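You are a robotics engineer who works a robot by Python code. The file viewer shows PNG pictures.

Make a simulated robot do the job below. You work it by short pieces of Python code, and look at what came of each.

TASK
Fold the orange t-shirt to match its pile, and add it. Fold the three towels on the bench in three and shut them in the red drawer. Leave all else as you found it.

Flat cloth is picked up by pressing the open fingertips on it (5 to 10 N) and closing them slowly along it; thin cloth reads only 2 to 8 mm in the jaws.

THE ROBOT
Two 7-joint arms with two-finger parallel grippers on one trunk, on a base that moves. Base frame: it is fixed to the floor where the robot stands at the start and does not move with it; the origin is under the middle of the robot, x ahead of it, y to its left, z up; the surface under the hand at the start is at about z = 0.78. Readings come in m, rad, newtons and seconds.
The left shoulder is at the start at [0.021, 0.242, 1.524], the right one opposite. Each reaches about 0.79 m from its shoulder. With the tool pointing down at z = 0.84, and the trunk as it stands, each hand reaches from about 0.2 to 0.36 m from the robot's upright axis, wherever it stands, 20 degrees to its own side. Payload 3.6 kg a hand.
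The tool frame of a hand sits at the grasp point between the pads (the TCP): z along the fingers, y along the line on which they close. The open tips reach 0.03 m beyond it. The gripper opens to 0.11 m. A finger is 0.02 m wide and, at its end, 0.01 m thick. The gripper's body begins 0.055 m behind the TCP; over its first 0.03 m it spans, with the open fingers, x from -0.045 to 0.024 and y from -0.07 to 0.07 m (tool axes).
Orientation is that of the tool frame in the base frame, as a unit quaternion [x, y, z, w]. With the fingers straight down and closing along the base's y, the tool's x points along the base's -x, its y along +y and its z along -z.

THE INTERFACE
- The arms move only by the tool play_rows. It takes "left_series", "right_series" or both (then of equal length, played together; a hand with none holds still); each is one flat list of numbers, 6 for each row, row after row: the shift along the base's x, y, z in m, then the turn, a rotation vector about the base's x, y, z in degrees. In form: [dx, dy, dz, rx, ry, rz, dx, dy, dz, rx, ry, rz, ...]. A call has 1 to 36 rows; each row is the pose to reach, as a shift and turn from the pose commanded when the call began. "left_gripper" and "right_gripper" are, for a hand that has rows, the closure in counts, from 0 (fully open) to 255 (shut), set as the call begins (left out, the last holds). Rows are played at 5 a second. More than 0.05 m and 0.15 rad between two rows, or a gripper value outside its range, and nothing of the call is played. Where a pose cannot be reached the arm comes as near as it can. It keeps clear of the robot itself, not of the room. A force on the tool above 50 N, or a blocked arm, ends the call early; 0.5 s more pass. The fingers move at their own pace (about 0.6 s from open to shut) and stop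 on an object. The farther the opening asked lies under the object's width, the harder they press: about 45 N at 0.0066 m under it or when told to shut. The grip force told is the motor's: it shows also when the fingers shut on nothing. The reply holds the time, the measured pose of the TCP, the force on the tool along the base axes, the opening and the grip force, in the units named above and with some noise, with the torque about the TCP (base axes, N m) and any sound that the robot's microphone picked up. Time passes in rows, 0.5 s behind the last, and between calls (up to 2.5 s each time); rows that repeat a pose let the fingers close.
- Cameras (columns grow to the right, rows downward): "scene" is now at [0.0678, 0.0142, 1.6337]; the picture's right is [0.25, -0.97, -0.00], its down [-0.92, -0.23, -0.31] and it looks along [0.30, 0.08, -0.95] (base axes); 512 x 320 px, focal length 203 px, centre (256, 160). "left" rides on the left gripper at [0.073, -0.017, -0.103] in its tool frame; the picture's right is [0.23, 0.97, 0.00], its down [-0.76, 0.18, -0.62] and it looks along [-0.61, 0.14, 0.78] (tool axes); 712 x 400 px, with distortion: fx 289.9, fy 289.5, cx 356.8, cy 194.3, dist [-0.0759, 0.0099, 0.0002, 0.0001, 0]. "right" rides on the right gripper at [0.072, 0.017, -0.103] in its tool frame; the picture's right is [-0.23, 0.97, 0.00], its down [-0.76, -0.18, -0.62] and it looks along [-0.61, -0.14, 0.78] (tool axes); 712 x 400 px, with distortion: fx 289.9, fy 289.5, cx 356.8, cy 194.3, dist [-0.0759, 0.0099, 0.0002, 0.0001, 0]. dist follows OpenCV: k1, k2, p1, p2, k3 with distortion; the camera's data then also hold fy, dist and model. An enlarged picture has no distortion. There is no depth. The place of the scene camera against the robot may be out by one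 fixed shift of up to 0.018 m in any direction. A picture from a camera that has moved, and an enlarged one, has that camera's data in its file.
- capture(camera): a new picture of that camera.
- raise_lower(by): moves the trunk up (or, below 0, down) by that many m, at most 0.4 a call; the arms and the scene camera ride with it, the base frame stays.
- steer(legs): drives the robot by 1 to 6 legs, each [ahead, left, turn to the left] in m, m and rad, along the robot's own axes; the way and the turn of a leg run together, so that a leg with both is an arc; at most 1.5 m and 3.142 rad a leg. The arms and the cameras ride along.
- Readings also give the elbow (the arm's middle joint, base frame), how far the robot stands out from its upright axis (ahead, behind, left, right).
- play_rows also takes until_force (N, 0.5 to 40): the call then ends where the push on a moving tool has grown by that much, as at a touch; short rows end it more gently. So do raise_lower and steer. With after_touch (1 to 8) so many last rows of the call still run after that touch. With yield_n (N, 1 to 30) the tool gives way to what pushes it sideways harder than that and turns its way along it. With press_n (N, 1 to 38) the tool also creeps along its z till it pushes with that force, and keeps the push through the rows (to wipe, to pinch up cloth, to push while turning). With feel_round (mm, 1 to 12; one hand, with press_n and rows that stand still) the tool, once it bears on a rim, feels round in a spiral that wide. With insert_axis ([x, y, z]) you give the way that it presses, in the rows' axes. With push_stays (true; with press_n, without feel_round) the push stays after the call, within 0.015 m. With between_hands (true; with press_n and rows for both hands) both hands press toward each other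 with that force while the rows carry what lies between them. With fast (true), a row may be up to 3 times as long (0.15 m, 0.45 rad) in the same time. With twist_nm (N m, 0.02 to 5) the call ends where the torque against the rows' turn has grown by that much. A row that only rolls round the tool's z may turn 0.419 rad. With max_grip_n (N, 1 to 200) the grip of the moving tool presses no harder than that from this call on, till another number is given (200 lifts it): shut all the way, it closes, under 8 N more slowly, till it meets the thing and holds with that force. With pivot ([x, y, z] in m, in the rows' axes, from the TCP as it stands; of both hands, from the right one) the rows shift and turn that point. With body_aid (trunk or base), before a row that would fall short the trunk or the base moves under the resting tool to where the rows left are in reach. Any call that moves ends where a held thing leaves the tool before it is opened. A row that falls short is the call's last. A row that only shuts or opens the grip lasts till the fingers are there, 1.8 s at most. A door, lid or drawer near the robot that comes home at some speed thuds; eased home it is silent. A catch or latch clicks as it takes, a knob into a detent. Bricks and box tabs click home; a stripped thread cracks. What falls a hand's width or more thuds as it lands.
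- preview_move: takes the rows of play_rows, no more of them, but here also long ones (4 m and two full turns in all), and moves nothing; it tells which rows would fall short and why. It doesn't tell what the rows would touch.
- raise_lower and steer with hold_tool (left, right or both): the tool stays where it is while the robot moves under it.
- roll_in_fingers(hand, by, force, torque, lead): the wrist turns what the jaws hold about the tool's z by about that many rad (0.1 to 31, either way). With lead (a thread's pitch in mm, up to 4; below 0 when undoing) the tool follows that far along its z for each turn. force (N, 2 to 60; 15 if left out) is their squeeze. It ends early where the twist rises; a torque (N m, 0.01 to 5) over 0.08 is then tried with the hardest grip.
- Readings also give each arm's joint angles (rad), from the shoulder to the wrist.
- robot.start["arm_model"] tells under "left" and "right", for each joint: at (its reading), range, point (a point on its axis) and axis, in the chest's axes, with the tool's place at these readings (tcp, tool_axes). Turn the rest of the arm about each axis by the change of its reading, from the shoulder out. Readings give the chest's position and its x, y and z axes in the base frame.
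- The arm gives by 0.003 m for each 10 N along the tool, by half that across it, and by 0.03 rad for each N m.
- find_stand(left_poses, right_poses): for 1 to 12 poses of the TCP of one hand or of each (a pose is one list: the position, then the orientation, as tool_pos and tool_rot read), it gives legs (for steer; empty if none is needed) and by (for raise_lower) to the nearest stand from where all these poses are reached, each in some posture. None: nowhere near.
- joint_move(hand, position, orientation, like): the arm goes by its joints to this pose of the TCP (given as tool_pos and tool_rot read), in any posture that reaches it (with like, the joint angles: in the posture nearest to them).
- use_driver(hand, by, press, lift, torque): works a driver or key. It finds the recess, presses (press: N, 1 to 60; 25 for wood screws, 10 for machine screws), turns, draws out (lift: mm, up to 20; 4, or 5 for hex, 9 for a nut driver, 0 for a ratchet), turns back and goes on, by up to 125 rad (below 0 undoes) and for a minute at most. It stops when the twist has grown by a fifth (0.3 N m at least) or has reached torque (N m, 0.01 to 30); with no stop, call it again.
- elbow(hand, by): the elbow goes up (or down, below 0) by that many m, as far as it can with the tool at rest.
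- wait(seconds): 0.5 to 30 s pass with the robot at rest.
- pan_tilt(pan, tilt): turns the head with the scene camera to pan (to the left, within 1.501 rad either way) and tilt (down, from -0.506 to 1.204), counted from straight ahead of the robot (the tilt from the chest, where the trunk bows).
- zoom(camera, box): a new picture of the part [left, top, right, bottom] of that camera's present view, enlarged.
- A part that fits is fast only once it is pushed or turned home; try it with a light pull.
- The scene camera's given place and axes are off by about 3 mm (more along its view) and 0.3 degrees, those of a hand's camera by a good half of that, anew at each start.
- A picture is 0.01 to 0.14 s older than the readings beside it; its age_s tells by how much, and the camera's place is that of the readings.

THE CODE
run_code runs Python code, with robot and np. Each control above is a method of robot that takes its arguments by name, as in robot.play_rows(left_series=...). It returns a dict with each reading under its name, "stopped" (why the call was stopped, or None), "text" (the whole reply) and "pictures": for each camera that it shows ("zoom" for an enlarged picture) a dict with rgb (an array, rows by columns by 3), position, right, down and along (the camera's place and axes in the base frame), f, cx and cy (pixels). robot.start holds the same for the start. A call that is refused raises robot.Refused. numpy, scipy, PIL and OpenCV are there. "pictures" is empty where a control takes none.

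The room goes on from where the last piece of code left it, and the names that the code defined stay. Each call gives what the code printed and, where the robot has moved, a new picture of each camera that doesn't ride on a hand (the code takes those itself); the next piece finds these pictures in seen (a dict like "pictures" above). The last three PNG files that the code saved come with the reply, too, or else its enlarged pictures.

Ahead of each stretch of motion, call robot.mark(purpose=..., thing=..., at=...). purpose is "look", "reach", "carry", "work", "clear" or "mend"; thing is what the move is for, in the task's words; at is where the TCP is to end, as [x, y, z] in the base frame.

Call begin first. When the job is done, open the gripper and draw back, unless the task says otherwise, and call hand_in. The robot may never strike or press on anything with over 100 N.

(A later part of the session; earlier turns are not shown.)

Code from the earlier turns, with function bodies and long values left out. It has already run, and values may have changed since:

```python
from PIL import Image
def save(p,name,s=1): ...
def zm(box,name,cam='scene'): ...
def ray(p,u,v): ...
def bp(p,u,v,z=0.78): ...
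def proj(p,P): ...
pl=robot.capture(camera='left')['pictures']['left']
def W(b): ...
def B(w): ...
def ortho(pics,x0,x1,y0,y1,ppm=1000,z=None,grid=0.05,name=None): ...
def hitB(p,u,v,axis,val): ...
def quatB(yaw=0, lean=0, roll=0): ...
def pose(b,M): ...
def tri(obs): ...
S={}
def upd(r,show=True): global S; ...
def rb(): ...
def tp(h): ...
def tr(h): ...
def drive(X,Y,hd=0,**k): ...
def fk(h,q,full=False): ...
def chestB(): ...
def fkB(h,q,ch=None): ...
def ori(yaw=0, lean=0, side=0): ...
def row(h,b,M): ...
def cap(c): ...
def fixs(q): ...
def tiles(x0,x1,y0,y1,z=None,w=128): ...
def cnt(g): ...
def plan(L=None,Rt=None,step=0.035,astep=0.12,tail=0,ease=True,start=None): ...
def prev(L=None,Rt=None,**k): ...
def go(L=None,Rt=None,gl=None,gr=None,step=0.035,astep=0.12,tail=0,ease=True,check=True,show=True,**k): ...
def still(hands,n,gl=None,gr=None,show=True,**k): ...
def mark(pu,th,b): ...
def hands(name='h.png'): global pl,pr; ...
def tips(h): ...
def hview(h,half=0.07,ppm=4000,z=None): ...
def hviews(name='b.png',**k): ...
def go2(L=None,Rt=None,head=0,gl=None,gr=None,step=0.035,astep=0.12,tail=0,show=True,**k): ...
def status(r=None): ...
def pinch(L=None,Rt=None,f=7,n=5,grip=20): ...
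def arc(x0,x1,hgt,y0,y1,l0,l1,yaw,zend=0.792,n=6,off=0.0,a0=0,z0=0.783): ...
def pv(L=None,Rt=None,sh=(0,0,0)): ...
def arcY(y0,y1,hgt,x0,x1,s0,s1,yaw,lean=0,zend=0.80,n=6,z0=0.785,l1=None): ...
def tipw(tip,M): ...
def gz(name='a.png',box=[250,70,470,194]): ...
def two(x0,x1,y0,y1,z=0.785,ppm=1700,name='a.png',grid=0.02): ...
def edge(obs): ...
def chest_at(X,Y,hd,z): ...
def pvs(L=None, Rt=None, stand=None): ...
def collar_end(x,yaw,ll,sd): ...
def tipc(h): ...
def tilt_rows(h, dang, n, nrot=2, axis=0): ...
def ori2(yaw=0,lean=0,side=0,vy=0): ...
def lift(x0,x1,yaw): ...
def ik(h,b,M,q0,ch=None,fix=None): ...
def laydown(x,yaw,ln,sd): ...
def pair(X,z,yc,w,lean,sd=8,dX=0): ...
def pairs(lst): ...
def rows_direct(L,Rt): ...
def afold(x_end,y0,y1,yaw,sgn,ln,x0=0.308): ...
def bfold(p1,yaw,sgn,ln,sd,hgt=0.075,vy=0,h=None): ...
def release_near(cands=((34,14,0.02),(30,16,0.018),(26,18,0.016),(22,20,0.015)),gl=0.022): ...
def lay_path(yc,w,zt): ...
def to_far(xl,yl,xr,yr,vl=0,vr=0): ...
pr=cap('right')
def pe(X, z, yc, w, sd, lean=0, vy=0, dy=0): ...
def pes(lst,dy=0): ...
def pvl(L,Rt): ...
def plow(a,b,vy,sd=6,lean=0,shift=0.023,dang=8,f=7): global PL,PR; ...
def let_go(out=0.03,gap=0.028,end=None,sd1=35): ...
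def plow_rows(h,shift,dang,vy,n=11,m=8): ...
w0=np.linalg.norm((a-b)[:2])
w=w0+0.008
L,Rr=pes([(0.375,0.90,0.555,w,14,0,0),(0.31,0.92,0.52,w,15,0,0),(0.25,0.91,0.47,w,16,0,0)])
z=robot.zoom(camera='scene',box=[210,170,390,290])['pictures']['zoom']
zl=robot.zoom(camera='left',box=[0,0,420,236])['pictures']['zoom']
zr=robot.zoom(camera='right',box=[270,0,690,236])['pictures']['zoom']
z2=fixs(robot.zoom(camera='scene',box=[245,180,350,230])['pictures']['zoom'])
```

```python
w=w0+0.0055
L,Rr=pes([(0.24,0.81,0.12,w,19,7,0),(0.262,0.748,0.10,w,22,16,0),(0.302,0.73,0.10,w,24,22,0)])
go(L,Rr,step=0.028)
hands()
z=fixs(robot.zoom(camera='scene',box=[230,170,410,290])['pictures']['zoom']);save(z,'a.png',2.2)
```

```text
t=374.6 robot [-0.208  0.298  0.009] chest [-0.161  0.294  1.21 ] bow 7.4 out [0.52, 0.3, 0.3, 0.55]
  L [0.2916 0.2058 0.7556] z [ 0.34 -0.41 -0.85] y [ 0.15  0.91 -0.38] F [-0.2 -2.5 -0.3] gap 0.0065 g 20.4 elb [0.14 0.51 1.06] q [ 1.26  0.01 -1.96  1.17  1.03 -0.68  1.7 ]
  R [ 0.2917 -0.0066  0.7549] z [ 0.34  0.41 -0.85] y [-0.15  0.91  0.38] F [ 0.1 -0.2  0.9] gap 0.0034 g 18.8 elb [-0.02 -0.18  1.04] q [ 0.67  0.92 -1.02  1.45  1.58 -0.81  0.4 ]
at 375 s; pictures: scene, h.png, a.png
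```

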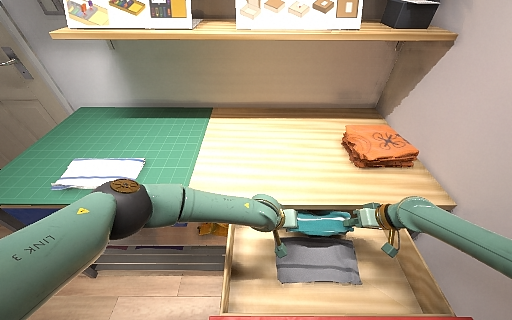

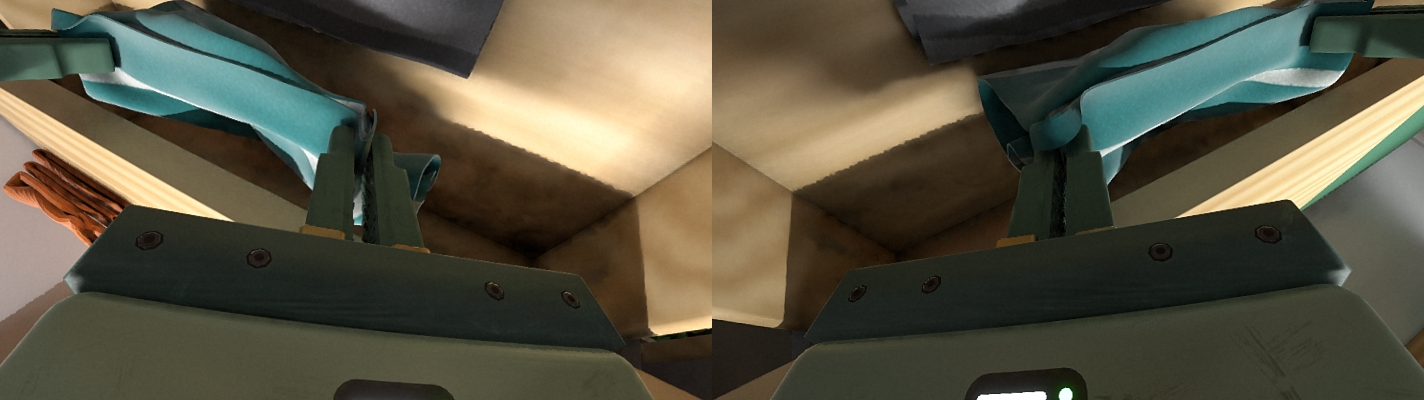

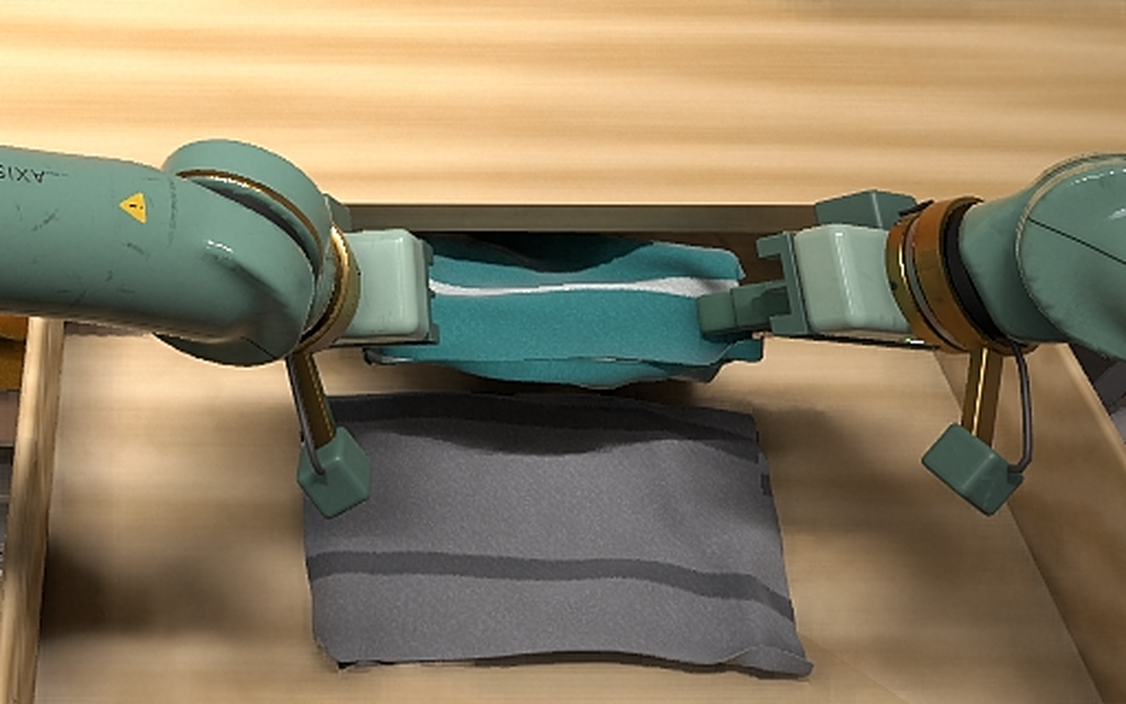

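```python
L,Rr=pes([(0.297,0.695,0.10,w,26,22,0),(0.265,0.674,0.10,w,30,15,0),(0.22,0.659,0.10,w+0.001,35,7,0),(0.177,0.648,0.10,w+0.002,40,0,0)])
go(L,Rr,step=0.02)
hands()
z=fixs(robot.zoom(camera='scene',box=[230,190,430,315])['pictures']['zoom']);save(z,'a.png',2.2)
```

```text
t=377.8 robot [-0.208  0.298  0.009] chest [-0.161  0.294  1.211] bow 7.3 out [0.44, 0.3, 0.32, 0.53]
  L [0.1764 0.214  0.6708] z [-0.   -0.64 -0.77] y [-0.    0.77 -0.64] F [ 0.3 -3.1  0.3] gap 0.0062 g 19.9 elb [0.09 0.54 1.  ] q [ 1.    0.11 -1.93  1.09  1.74 -0.36  0.85]
  R [ 0.1775 -0.0139  0.6709] z [ 0.01  0.64 -0.77] y [-0.01  0.77  0.64] F [0.2 1.4 1.5] gap 0.0034 g 19.0 elb [-0.05 -0.16  1.  ] q [ 0.48  0.83 -0.95  1.13  2.2  -1.12 -0.01]
at 378 s; pictures: scene, h.png, a.png
```

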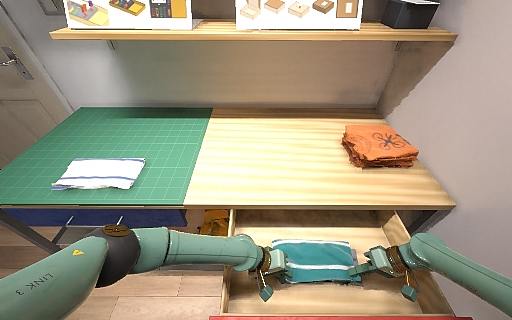

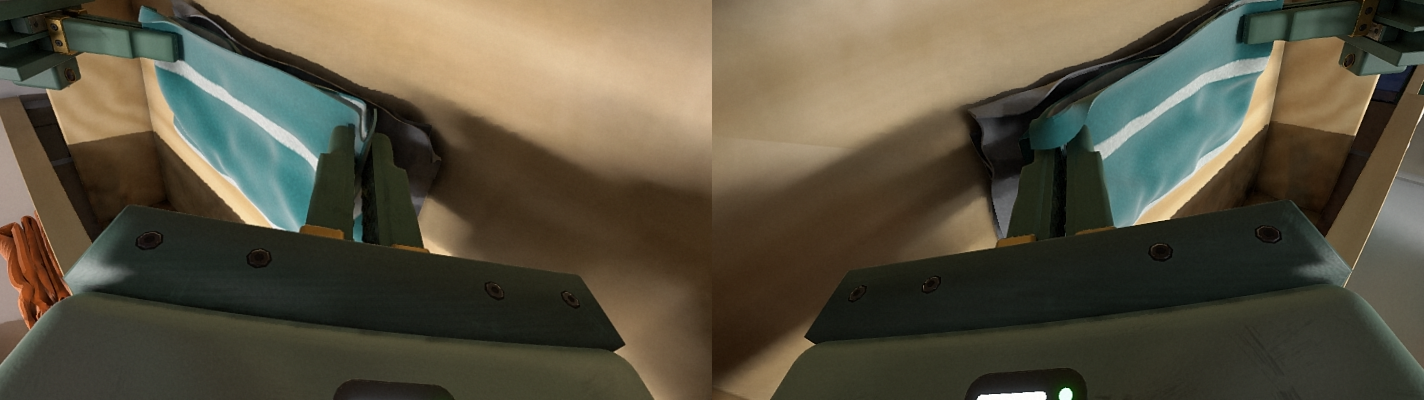

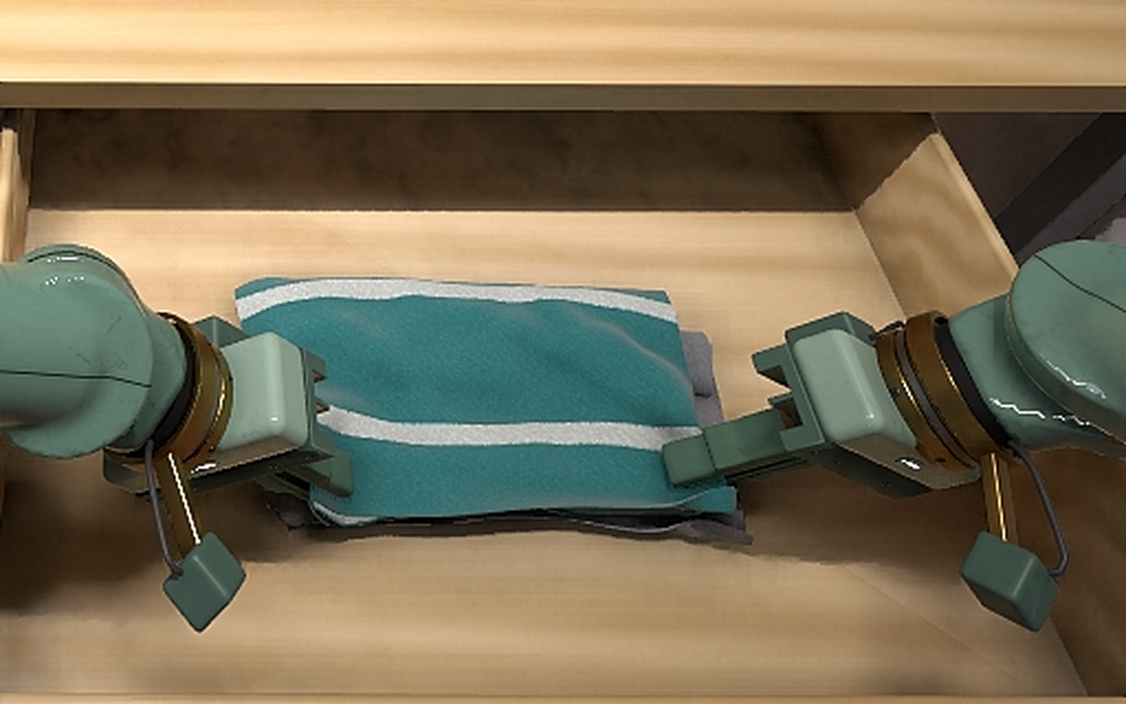

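```python
zr=robot.zoom(camera='right',box=[220,60,440,250])['pictures']['zoom'];zl=robot.zoom(camera='left',box=[90,0,330,240])['pictures']['zoom']
def brt(a,g=0.6): return (255*(a/255.)**g).astype(np.uint8)
print(zr['rgb'].shape,zl['rgb'].shape)
Image.fromarray(brt(zr['rgb'])).resize((int(zr['rgb'].shape[1]*1.8),int(zr['rgb'].shape[0]*1.8)),Image.LANCZOS).save('h.png')
Image.fromarray(brt(zl['rgb'])).resize((int(zl['rgb'].shape[1]*1.8),int(zl['rgb'].shape[0]*1.8)),Image.LANCZOS).save('b.png')
T=tiles(0.10,0.36,-0.10,0.30,z=0.635,w=80);ortho(T,0.10,0.36,-0.10,0.30,ppm=2600,z=0.635,grid=0.02,name='a.png')
```

```text
(398, 712, 3) (398, 712, 3)
at 378 s; pictures: h.png, b.png, a.png
```

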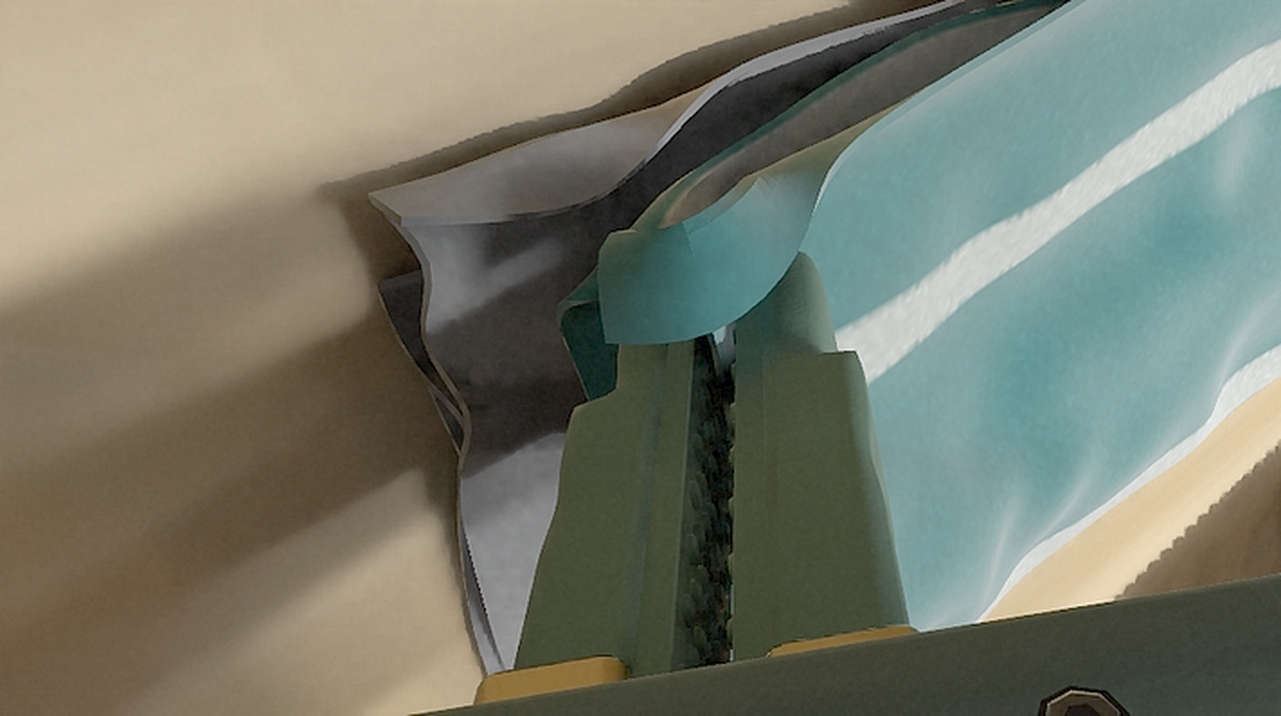

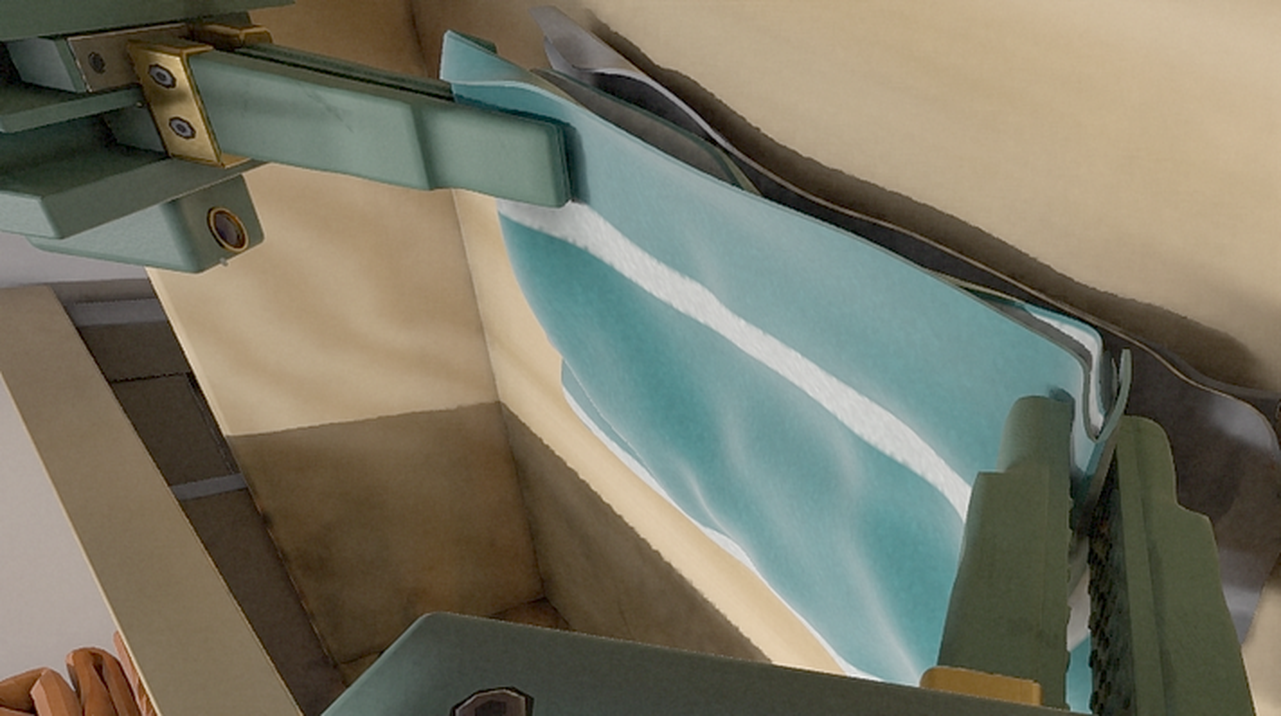

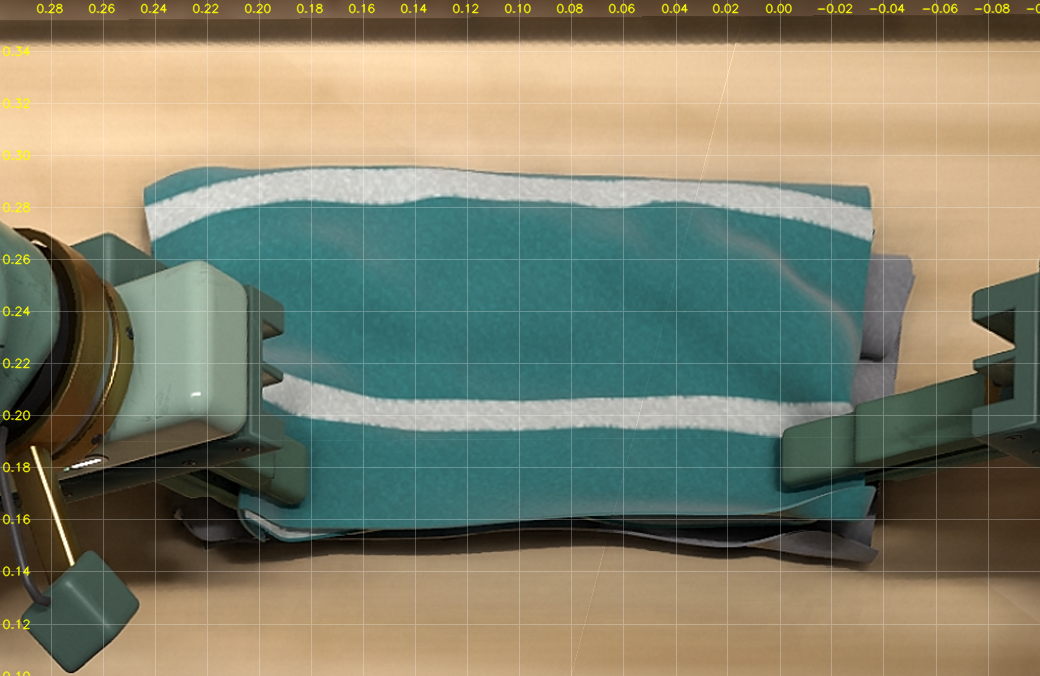

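```python
mark('mend','grey towel',[0.29,0.10,0.76])
L,Rr=pes([(0.215,0.664,0.10,w+0.001,35,7,0),(0.262,0.684,0.10,w,30,15,0),(0.296,0.705,0.10,w,26,22,0),(0.30,0.735,0.10,w,24,22,0)])
go(L,Rr,step=0.022)
hands()
T=tiles(0.10,0.36,-0.10,0.30,z=0.632,w=80);ortho(T,0.10,0.36,-0.10,0.30,ppm=2600,z=0.632,grid=0.02,name='a.png')
```

```text
t=380.3 robot [-0.208  0.298  0.009] chest [-0.161  0.294  1.21 ] bow 7.3 out [0.52, 0.3, 0.3, 0.55]
  L [0.2908 0.2075 0.7609] z [ 0.34 -0.41 -0.85] y [ 0.16  0.91 -0.38] F [-0.7 -3.1  0.1] gap 0.0065 g 20.5 elb [0.14 0.52 1.06] q [ 1.25  0.04 -1.93  1.2   1.02 -0.71  1.7 ]
  R [ 0.2886 -0.006   0.7601] z [ 0.34  0.41 -0.85] y [-0.15  0.91  0.38] F [0.5 0.9 0.8] gap 0.0034 g 19.2 elb [-0.02 -0.18  1.04] q [ 0.68  0.94 -1.03  1.48  1.58 -0.8   0.41]
at 381 s; pictures: scene, h.png, a.png
```

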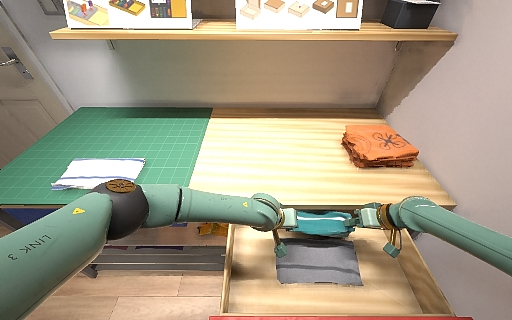

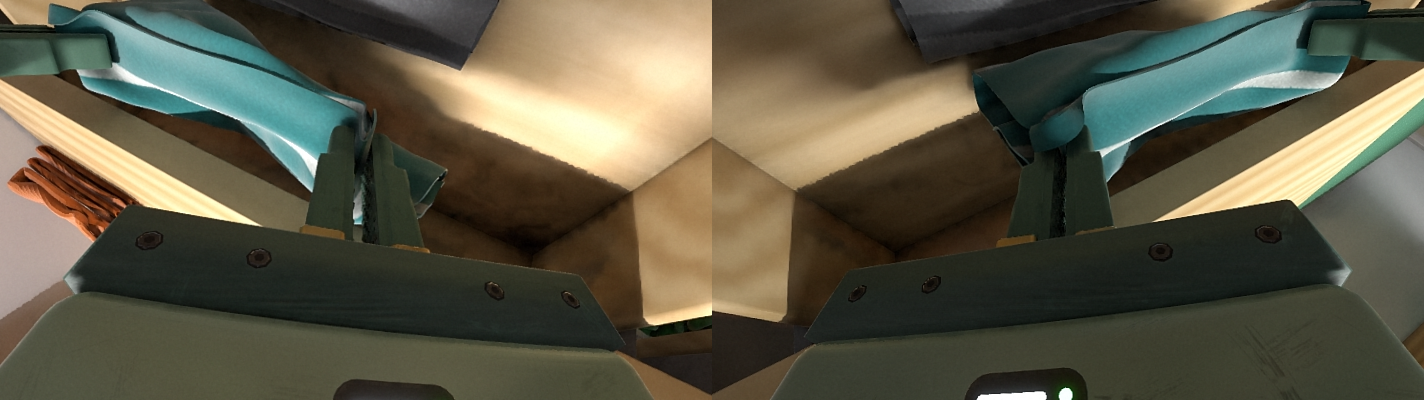

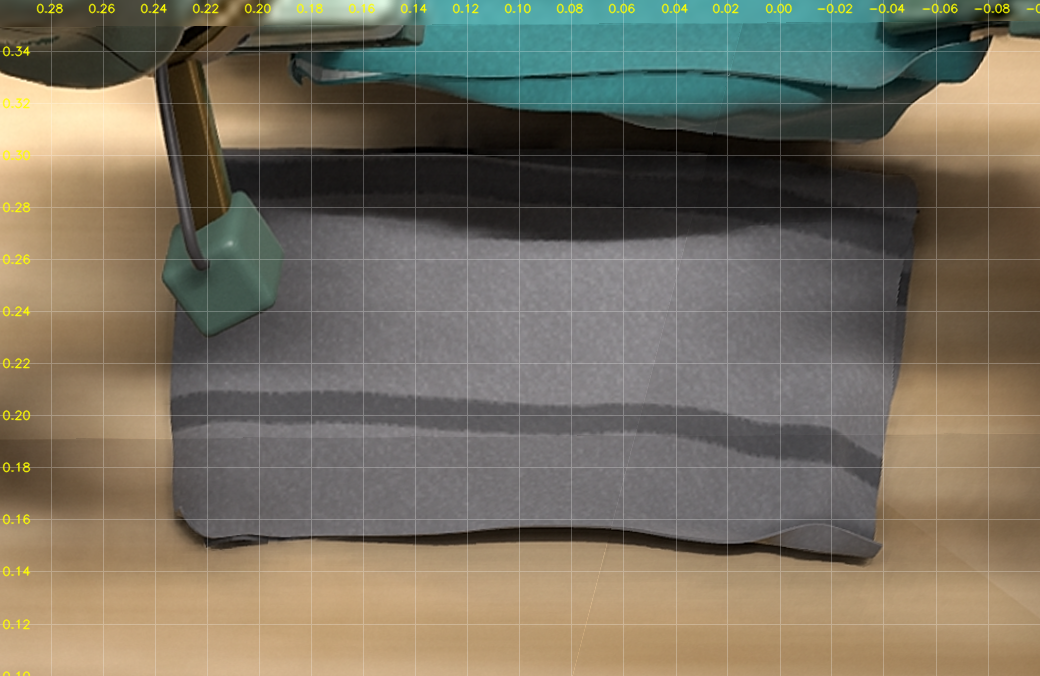

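```python
z2=fixs(robot.zoom(camera='scene',box=[280,205,375,255])['pictures']['zoom']);save(z2,'a.png',2.2)
P=W(np.array([0.3065,-0.038,0.632]));uv=proj(z2,P);print(uv)
print(tri([(z2,uv),(pr,(263,72))]))
for zz in (0.645,0.66,0.675,0.69): 
    uv2=proj(z2,W(np.array([0.313,0.06,0.632])))
    print(zz,np.round(hitB(pl,446,173,2,zz),3),np.round(hitB(pl,392,145,2,zz),3),np.round(hitB(pr,263,72,2,zz),3),np.round(hitB(pr,400,32,2,zz),3),np.round(hitB(z2,uv2[0],uv2[1],2,zz),3))
print(tipc('left'),tipc('right'))
```

```text
[363.04745977 198.88369172]
(array([ 0.28628582, -0.02032515,  0.6676956 ]), [array([-0.4,  3.7]), array([0.9, 4.1])])
0.645 [0.397 0.249 0.645] [0.391 0.193 0.645] [ 0.298 -0.018  0.645] [0.304 0.09  0.645] [0.306 0.064 0.645]
0.66 [0.38  0.248 0.66 ] [0.374 0.196 0.66 ] [ 0.288 -0.019  0.66 ] [0.294 0.079 0.66 ] [0.299 0.069 0.66 ]
0.675 [0.362 0.247 0.675] [0.357 0.2   0.675] [ 0.279 -0.021  0.675] [0.284 0.069 0.675] [0.291 0.074 0.675]
0.69 [0.345 0.246 0.69 ] [0.34  0.203 0.69 ] [ 0.27  -0.022  0.69 ] [0.274 0.059 0.69 ] [0.284 0.079 0.69 ]
[0.30107803 0.19521131 0.73553265] [0.29878206 0.0063826  0.73473047]
at 381 s; pictures: a.png
```

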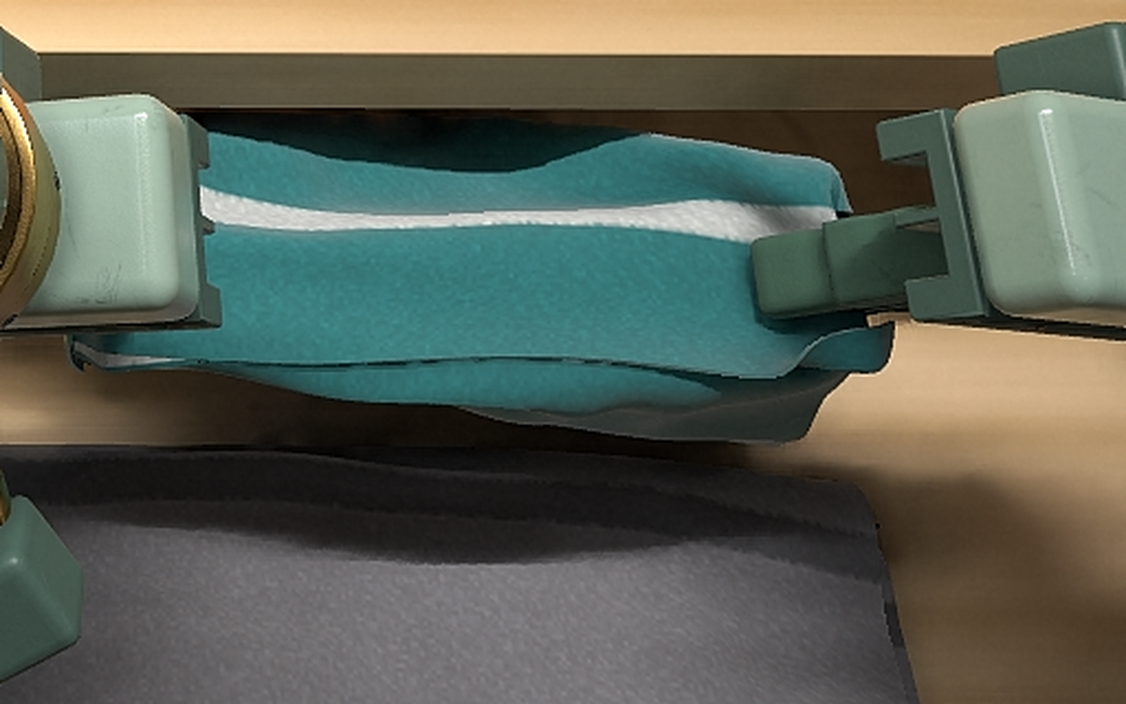

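```python
def pk(XL,zL,XR,zR,yc,w,sd,lean):
    dx=XR-XL;dz=zL-zR;dy=np.sqrt(w*w-dx*dx-dz*dz);vy=np.degrees(np.arctan2(dx,dy))
    return tipw([XL,yc+dy/2,zL],ori2(0,lean,-sd,vy)),tipw([XR,yc-dy/2,zR],ori2(0,lean,sd,vy))
def pks(lst):
    a=[pk(*e) for e in lst];return [x[0] for x in a],[x[1] for x in a]
mark('carry','teal towel',[0.172,0.10,0.67])
L,Rr=pks([(0.258,0.725,0.293,0.712,0.098,w,25,17),(0.232,0.70,0.268,0.688,0.098,w,28,12)])
go(L,Rr,step=0.02)
hands()
z=fixs(robot.zoom(camera='scene',box=[230,190,430,315])['pictures']['zoom']);save(z,'a.png',2.2)
```

```text
t=382.8 robot [-0.208  0.298  0.009] chest [-0.161  0.294  1.211] bow 7.3 out [0.51, 0.3, 0.31, 0.52]
  L [0.2233 0.2026 0.7252] z [ 0.27 -0.43 -0.86] y [-0.08  0.88 -0.46] F [ 0.2 -3.2 -0.2] gap 0.0065 g 19.9 elb [0.11 0.53 1.03] q [ 1.11  0.07 -1.88  1.3   0.89 -0.77  2.01]
  R [ 0.266  -0.0096  0.7138] z [ 0.09  0.5  -0.86] y [-0.27  0.85  0.46] F [-0.4  1.5  1.3] gap 0.0034 g 19.2 elb [ 0.   -0.15  1.02] q [ 0.7   0.8  -1.03  1.16  1.94 -1.09  0.03]
at 383 s; pictures: scene, h.png, a.png
```

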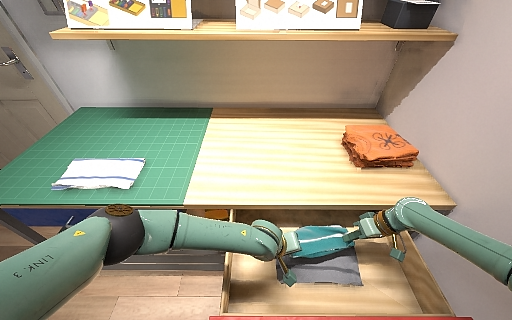

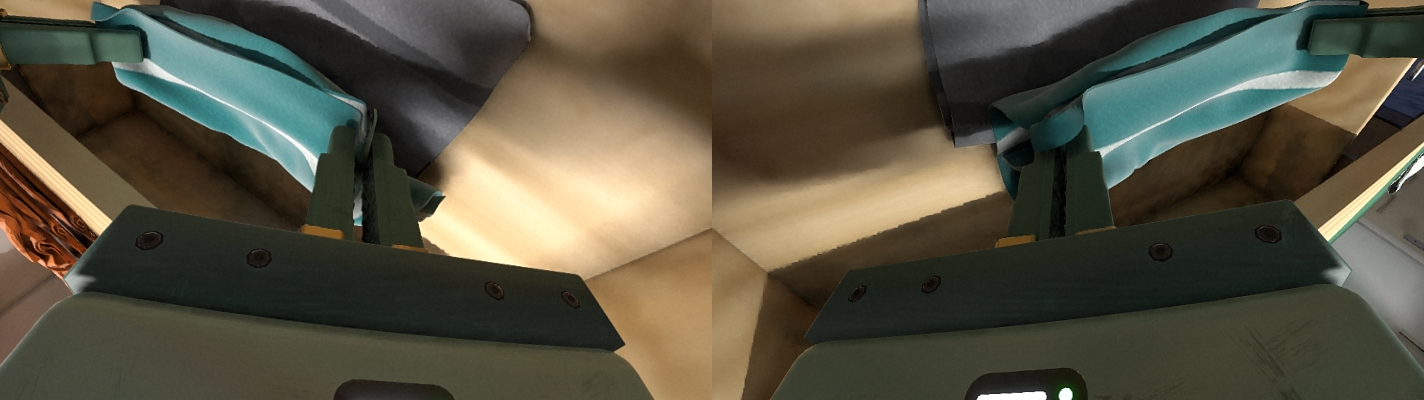

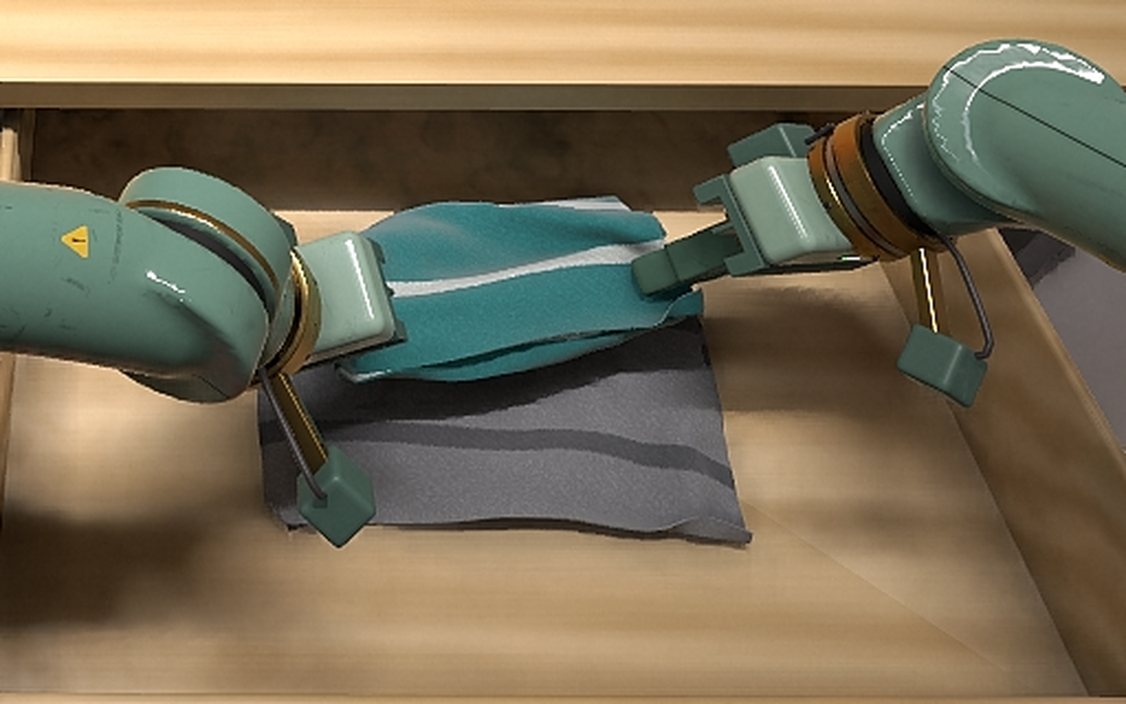

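```python
L,Rr=pks([(0.202,0.672,0.222,0.666,0.098,w+0.001,34,6),(0.172,0.648,0.171,0.648,0.098,w+0.001,40,0)])
go(L,Rr,step=0.018)
hands()
T=tiles(0.10,0.36,-0.10,0.30,z=0.635,w=80);ortho(T,0.10,0.36,-0.10,0.30,ppm=2600,z=0.635,grid=0.02,name='a.png')
```

```text
t=384.9 robot [-0.208  0.298  0.009] chest [-0.161  0.294  1.21 ] bow 7.3 out [0.44, 0.3, 0.32, 0.54]
  L [0.1713 0.2119 0.6715] z [-0.01 -0.64 -0.77] y [ 0.01  0.77 -0.64] F [-0.5 -2.8  0.2] gap 0.0062 g 19.7 elb [0.1  0.54 1.01] q [ 1.06  0.08 -2.04  1.11  1.78 -0.29  0.88]
  R [ 0.1709 -0.0155  0.672 ] z [ 0.    0.64 -0.77] y [0.01 0.77 0.64] F [0.3 1.4 2. ] gap 0.0034 g 19.1 elb [-0.05 -0.17  1.  ] q [ 0.47  0.86 -0.97  1.17  2.2  -1.09  0.  ]
at 385 s; pictures: scene, h.png, a.png
```

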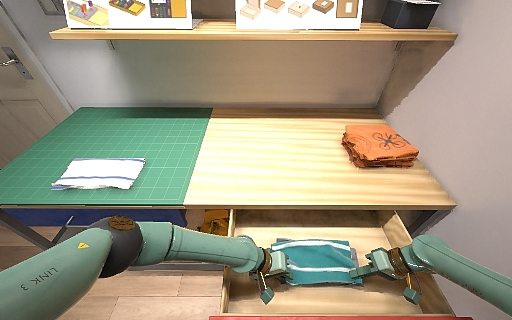

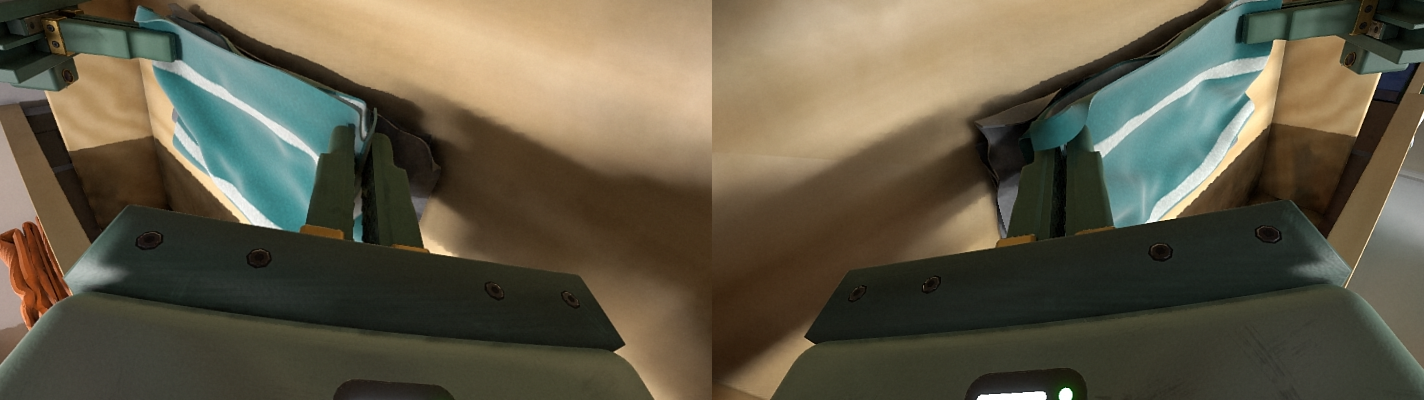

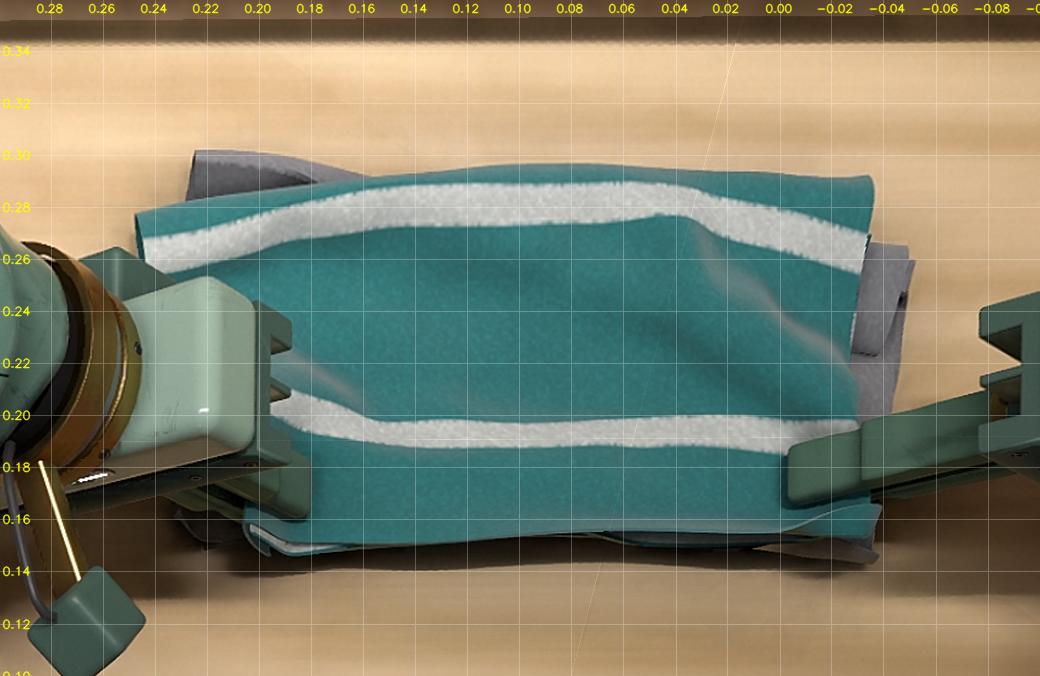

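```python
mark('mend','grey towel',[0.25,0.10,0.755])
L,Rr=pks([(0.20,0.675,0.222,0.67,0.098,w+0.001,34,6),(0.228,0.703,0.266,0.694,0.098,w,30,12),(0.236,0.73,0.275,0.73,0.098,w,28,14)])
go(L,Rr,step=0.022)
hands()
z=fixs(robot.zoom(camera='scene',box=[230,190,430,315])['pictures']['zoom']);save(z,'a.png',2.2)
zr=robot.zoom(camera='right',box=[170,20,430,220])['pictures']['zoom']
Image.fromarray(brt(zr['rgb'])).resize((int(zr['rgb'].shape[1]*1.6),int(zr['rgb'].shape[0]*1.6)),Image.LANCZOS).save('b.png')
```

```text
t=387.0 robot [-0.208  0.298  0.009] chest [-0.161  0.294  1.211] bow 7.3 out [0.52, 0.3, 0.31, 0.54]
  L [0.2278 0.2034 0.7557] z [ 0.3  -0.42 -0.86] y [-0.07  0.89 -0.46] F [ 0.1 -3.5  0.3] gap 0.0065 g 19.8 elb [0.12 0.54 1.04] q [ 1.16  0.1  -1.86  1.41  0.88 -0.87  2.1 ]
  R [ 0.2717 -0.0091  0.7546] z [ 0.11  0.51 -0.85] y [-0.29  0.84  0.46] F [-0.6  1.2  1.1] gap 0.0034 g 18.8 elb [-0.   -0.17  1.04] q [ 0.74  0.89 -1.03  1.3   1.96 -1.12  0.1 ]
at 387 s; pictures: scene, h.png, a.png, b.png
```

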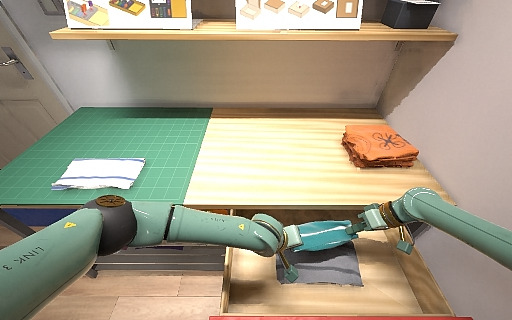

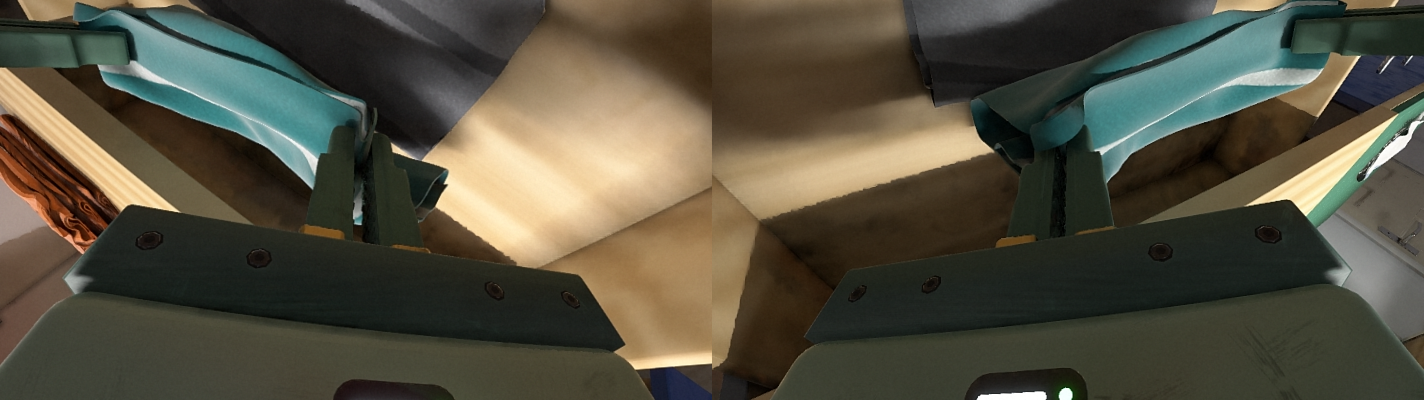

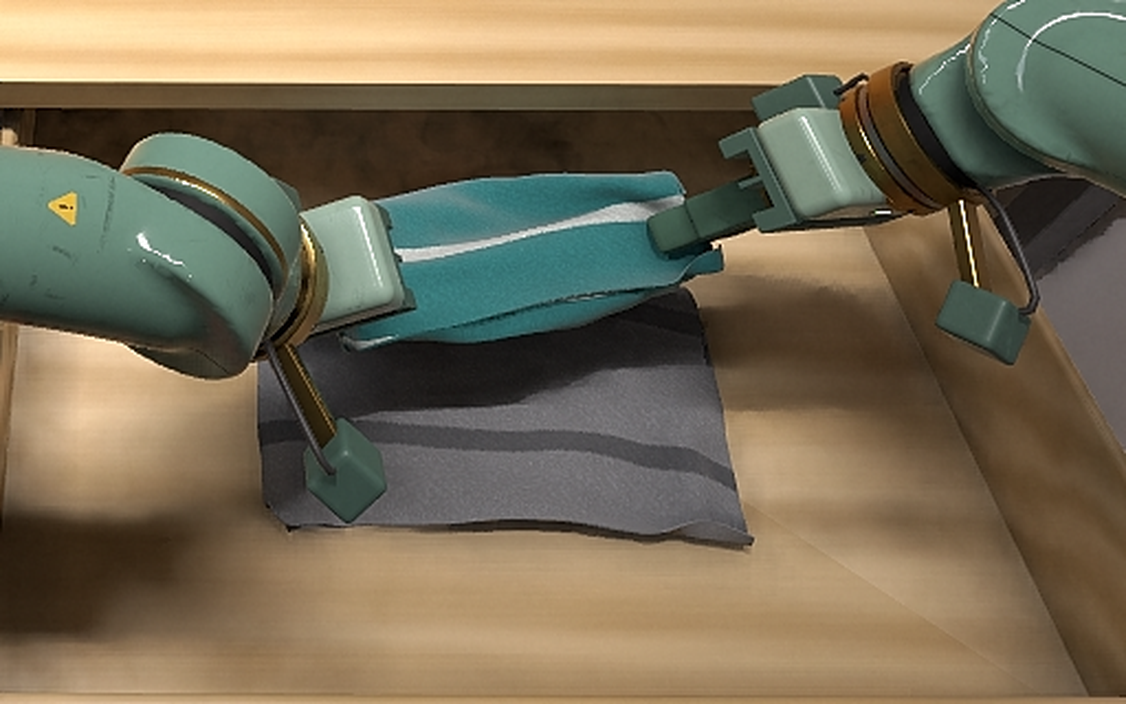

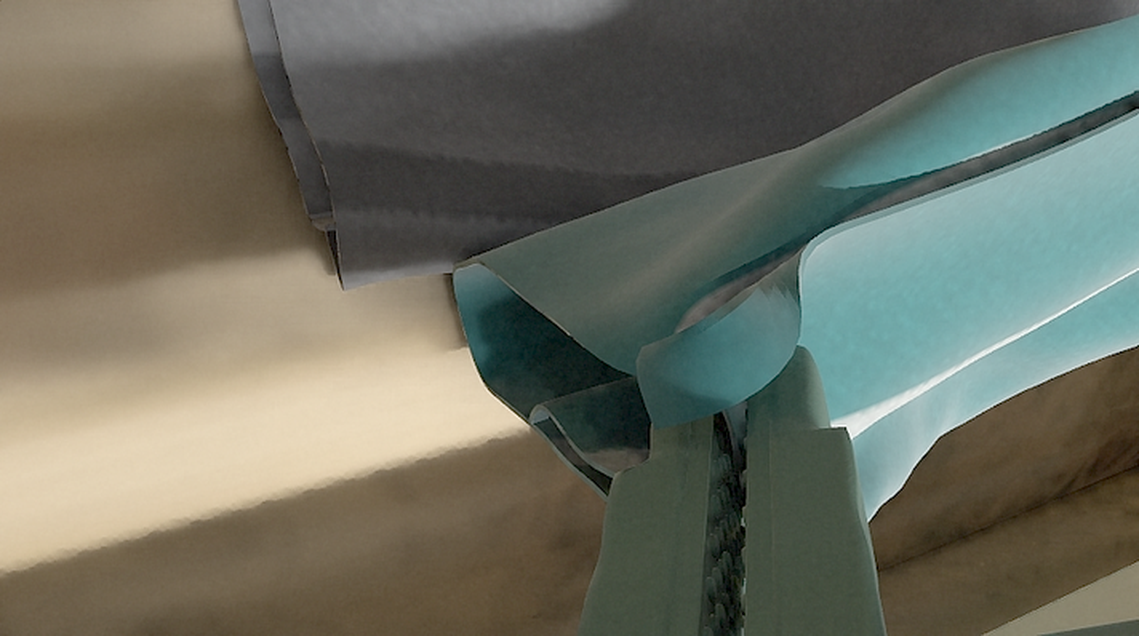

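```python
mark('carry','teal towel',[0.173,0.10,0.67])
L,Rr=pks([(0.226,0.728,0.226,0.73,0.098,w,30,11),(0.218,0.70,0.218,0.70,0.098,w,33,8),(0.196,0.669,0.196,0.669,0.098,w+0.001,37,4),(0.173,0.648,0.173,0.648,0.098,w+0.001,40,0)])
go(L,Rr,step=0.018)
hands()
T=tiles(0.10,0.36,-0.10,0.30,z=0.635,w=80);ortho(T,0.10,0.36,-0.10,0.30,ppm=2600,z=0.635,grid=0.02,name='a.png')
```

```text
t=389.9 robot [-0.208  0.298  0.009] chest [-0.161  0.294  1.211] bow 7.3 out [0.44, 0.3, 0.32, 0.54]
  L [0.1725 0.2114 0.671 ] z [ 0.   -0.64 -0.77] y [ 0.    0.77 -0.64] F [ 0.6 -3.   0.6] gap 0.0062 g 20.3 elb [0.09 0.54 1.  ] q [ 1.02  0.1  -1.98  1.1   1.72 -0.33  0.9 ]
  R [ 0.1731 -0.0165  0.6716] z [ 0.    0.64 -0.77] y [-0.    0.77  0.64] F [-0.2  1.6  1.5] gap 0.0034 g 19.4 elb [-0.05 -0.17  1.01] q [ 0.49  0.86 -0.99  1.16  2.21 -1.09 -0.01]
at 390 s; pictures: scene, h.png, a.png
```

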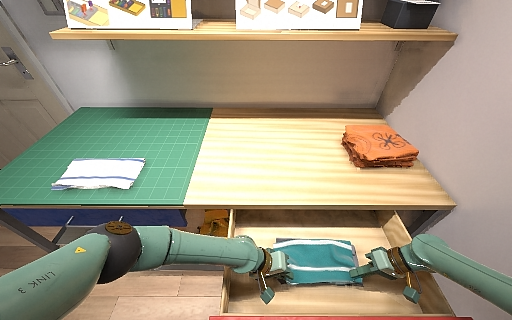

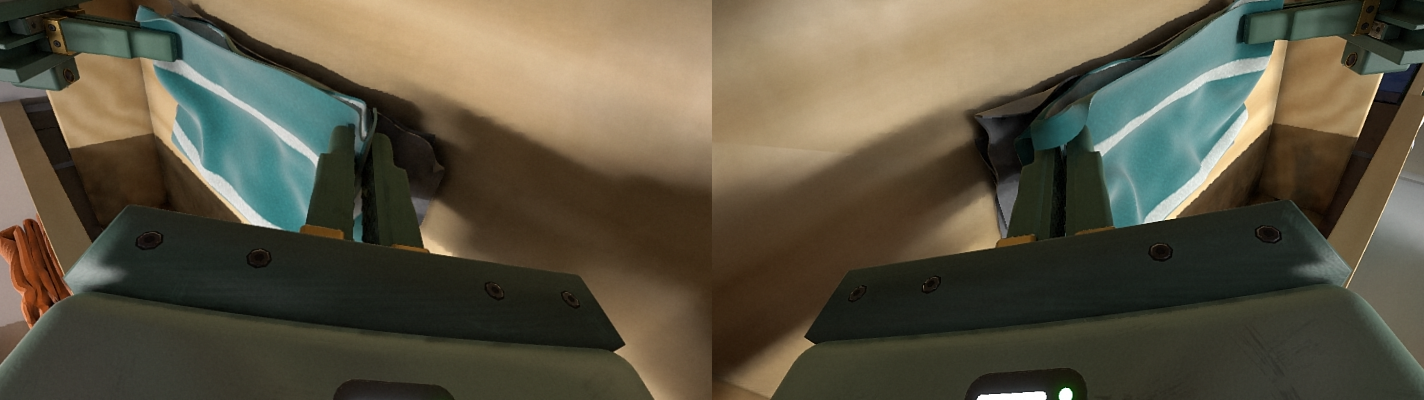

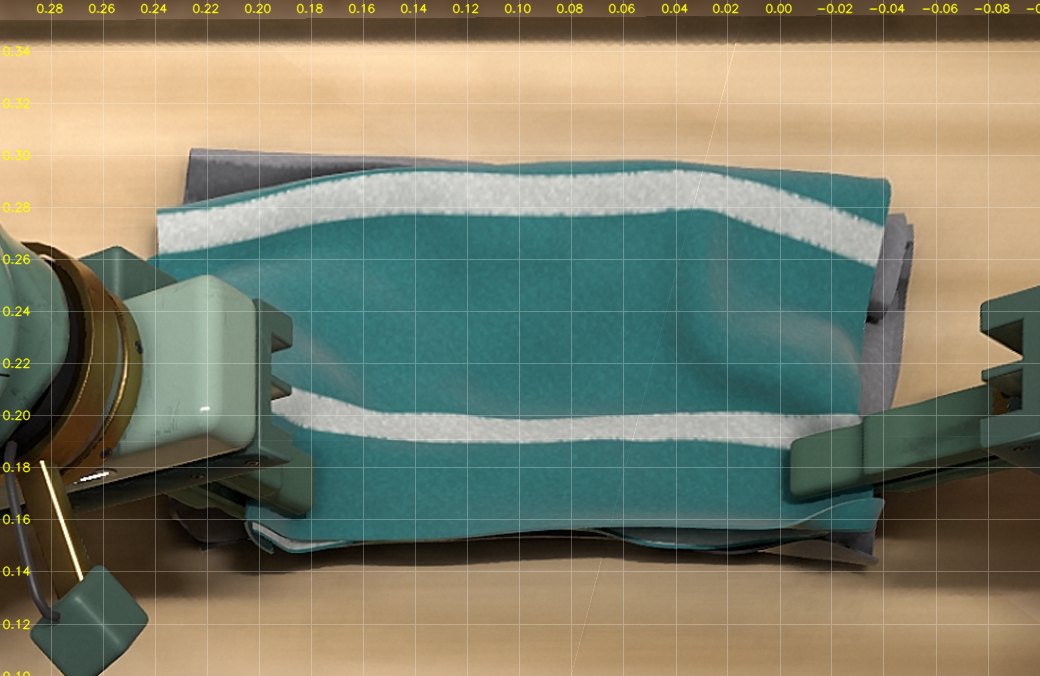

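```python
mark('mend','grey towel',[0.23,0.10,0.79])
L,Rr=pks([(0.195,0.672,0.20,0.672,0.098,w+0.001,37,4),(0.216,0.705,0.228,0.708,0.098,w,33,8),(0.224,0.745,0.236,0.765,0.098,w,30,9)])
go(L,Rr,step=0.025)
hands()
z=fixs(robot.zoom(camera='scene',box=[230,190,430,315])['pictures']['zoom']);save(z,'a.png',2.2)
zr=robot.zoom(camera='right',box=[170,20,430,220])['pictures']['zoom']
Image.fromarray(brt(zr['rgb'])).resize((int(zr['rgb'].shape[1]*1.6),int(zr['rgb'].shape[0]*1.6)),Image.LANCZOS).save('b.png')
```

```text
t=391.8 robot [-0.208  0.298  0.009] chest [-0.161  0.294  1.21 ] bow 7.3 out [0.48, 0.3, 0.33, 0.57]
  L [0.2195 0.2065 0.771 ] z [ 0.17 -0.5  -0.85] y [ 0.02  0.87 -0.5 ] F [ 0.1 -3.2  0.4] gap 0.0065 g 20.2 elb [0.13 0.55 1.06] q [ 1.25  0.14 -1.92  1.44  1.12 -0.71  1.81]
  R [ 0.2322 -0.0113  0.7899] z [ 0.1   0.51 -0.85] y [-0.14  0.86  0.49] F [-0.3  1.7  0.9] gap 0.0034 g 18.8 elb [-0.03 -0.21  1.07] q [ 0.68  1.06 -1.03  1.58  1.93 -1.07  0.39]
at 392 s; pictures: scene, h.png, a.png, b.png
```

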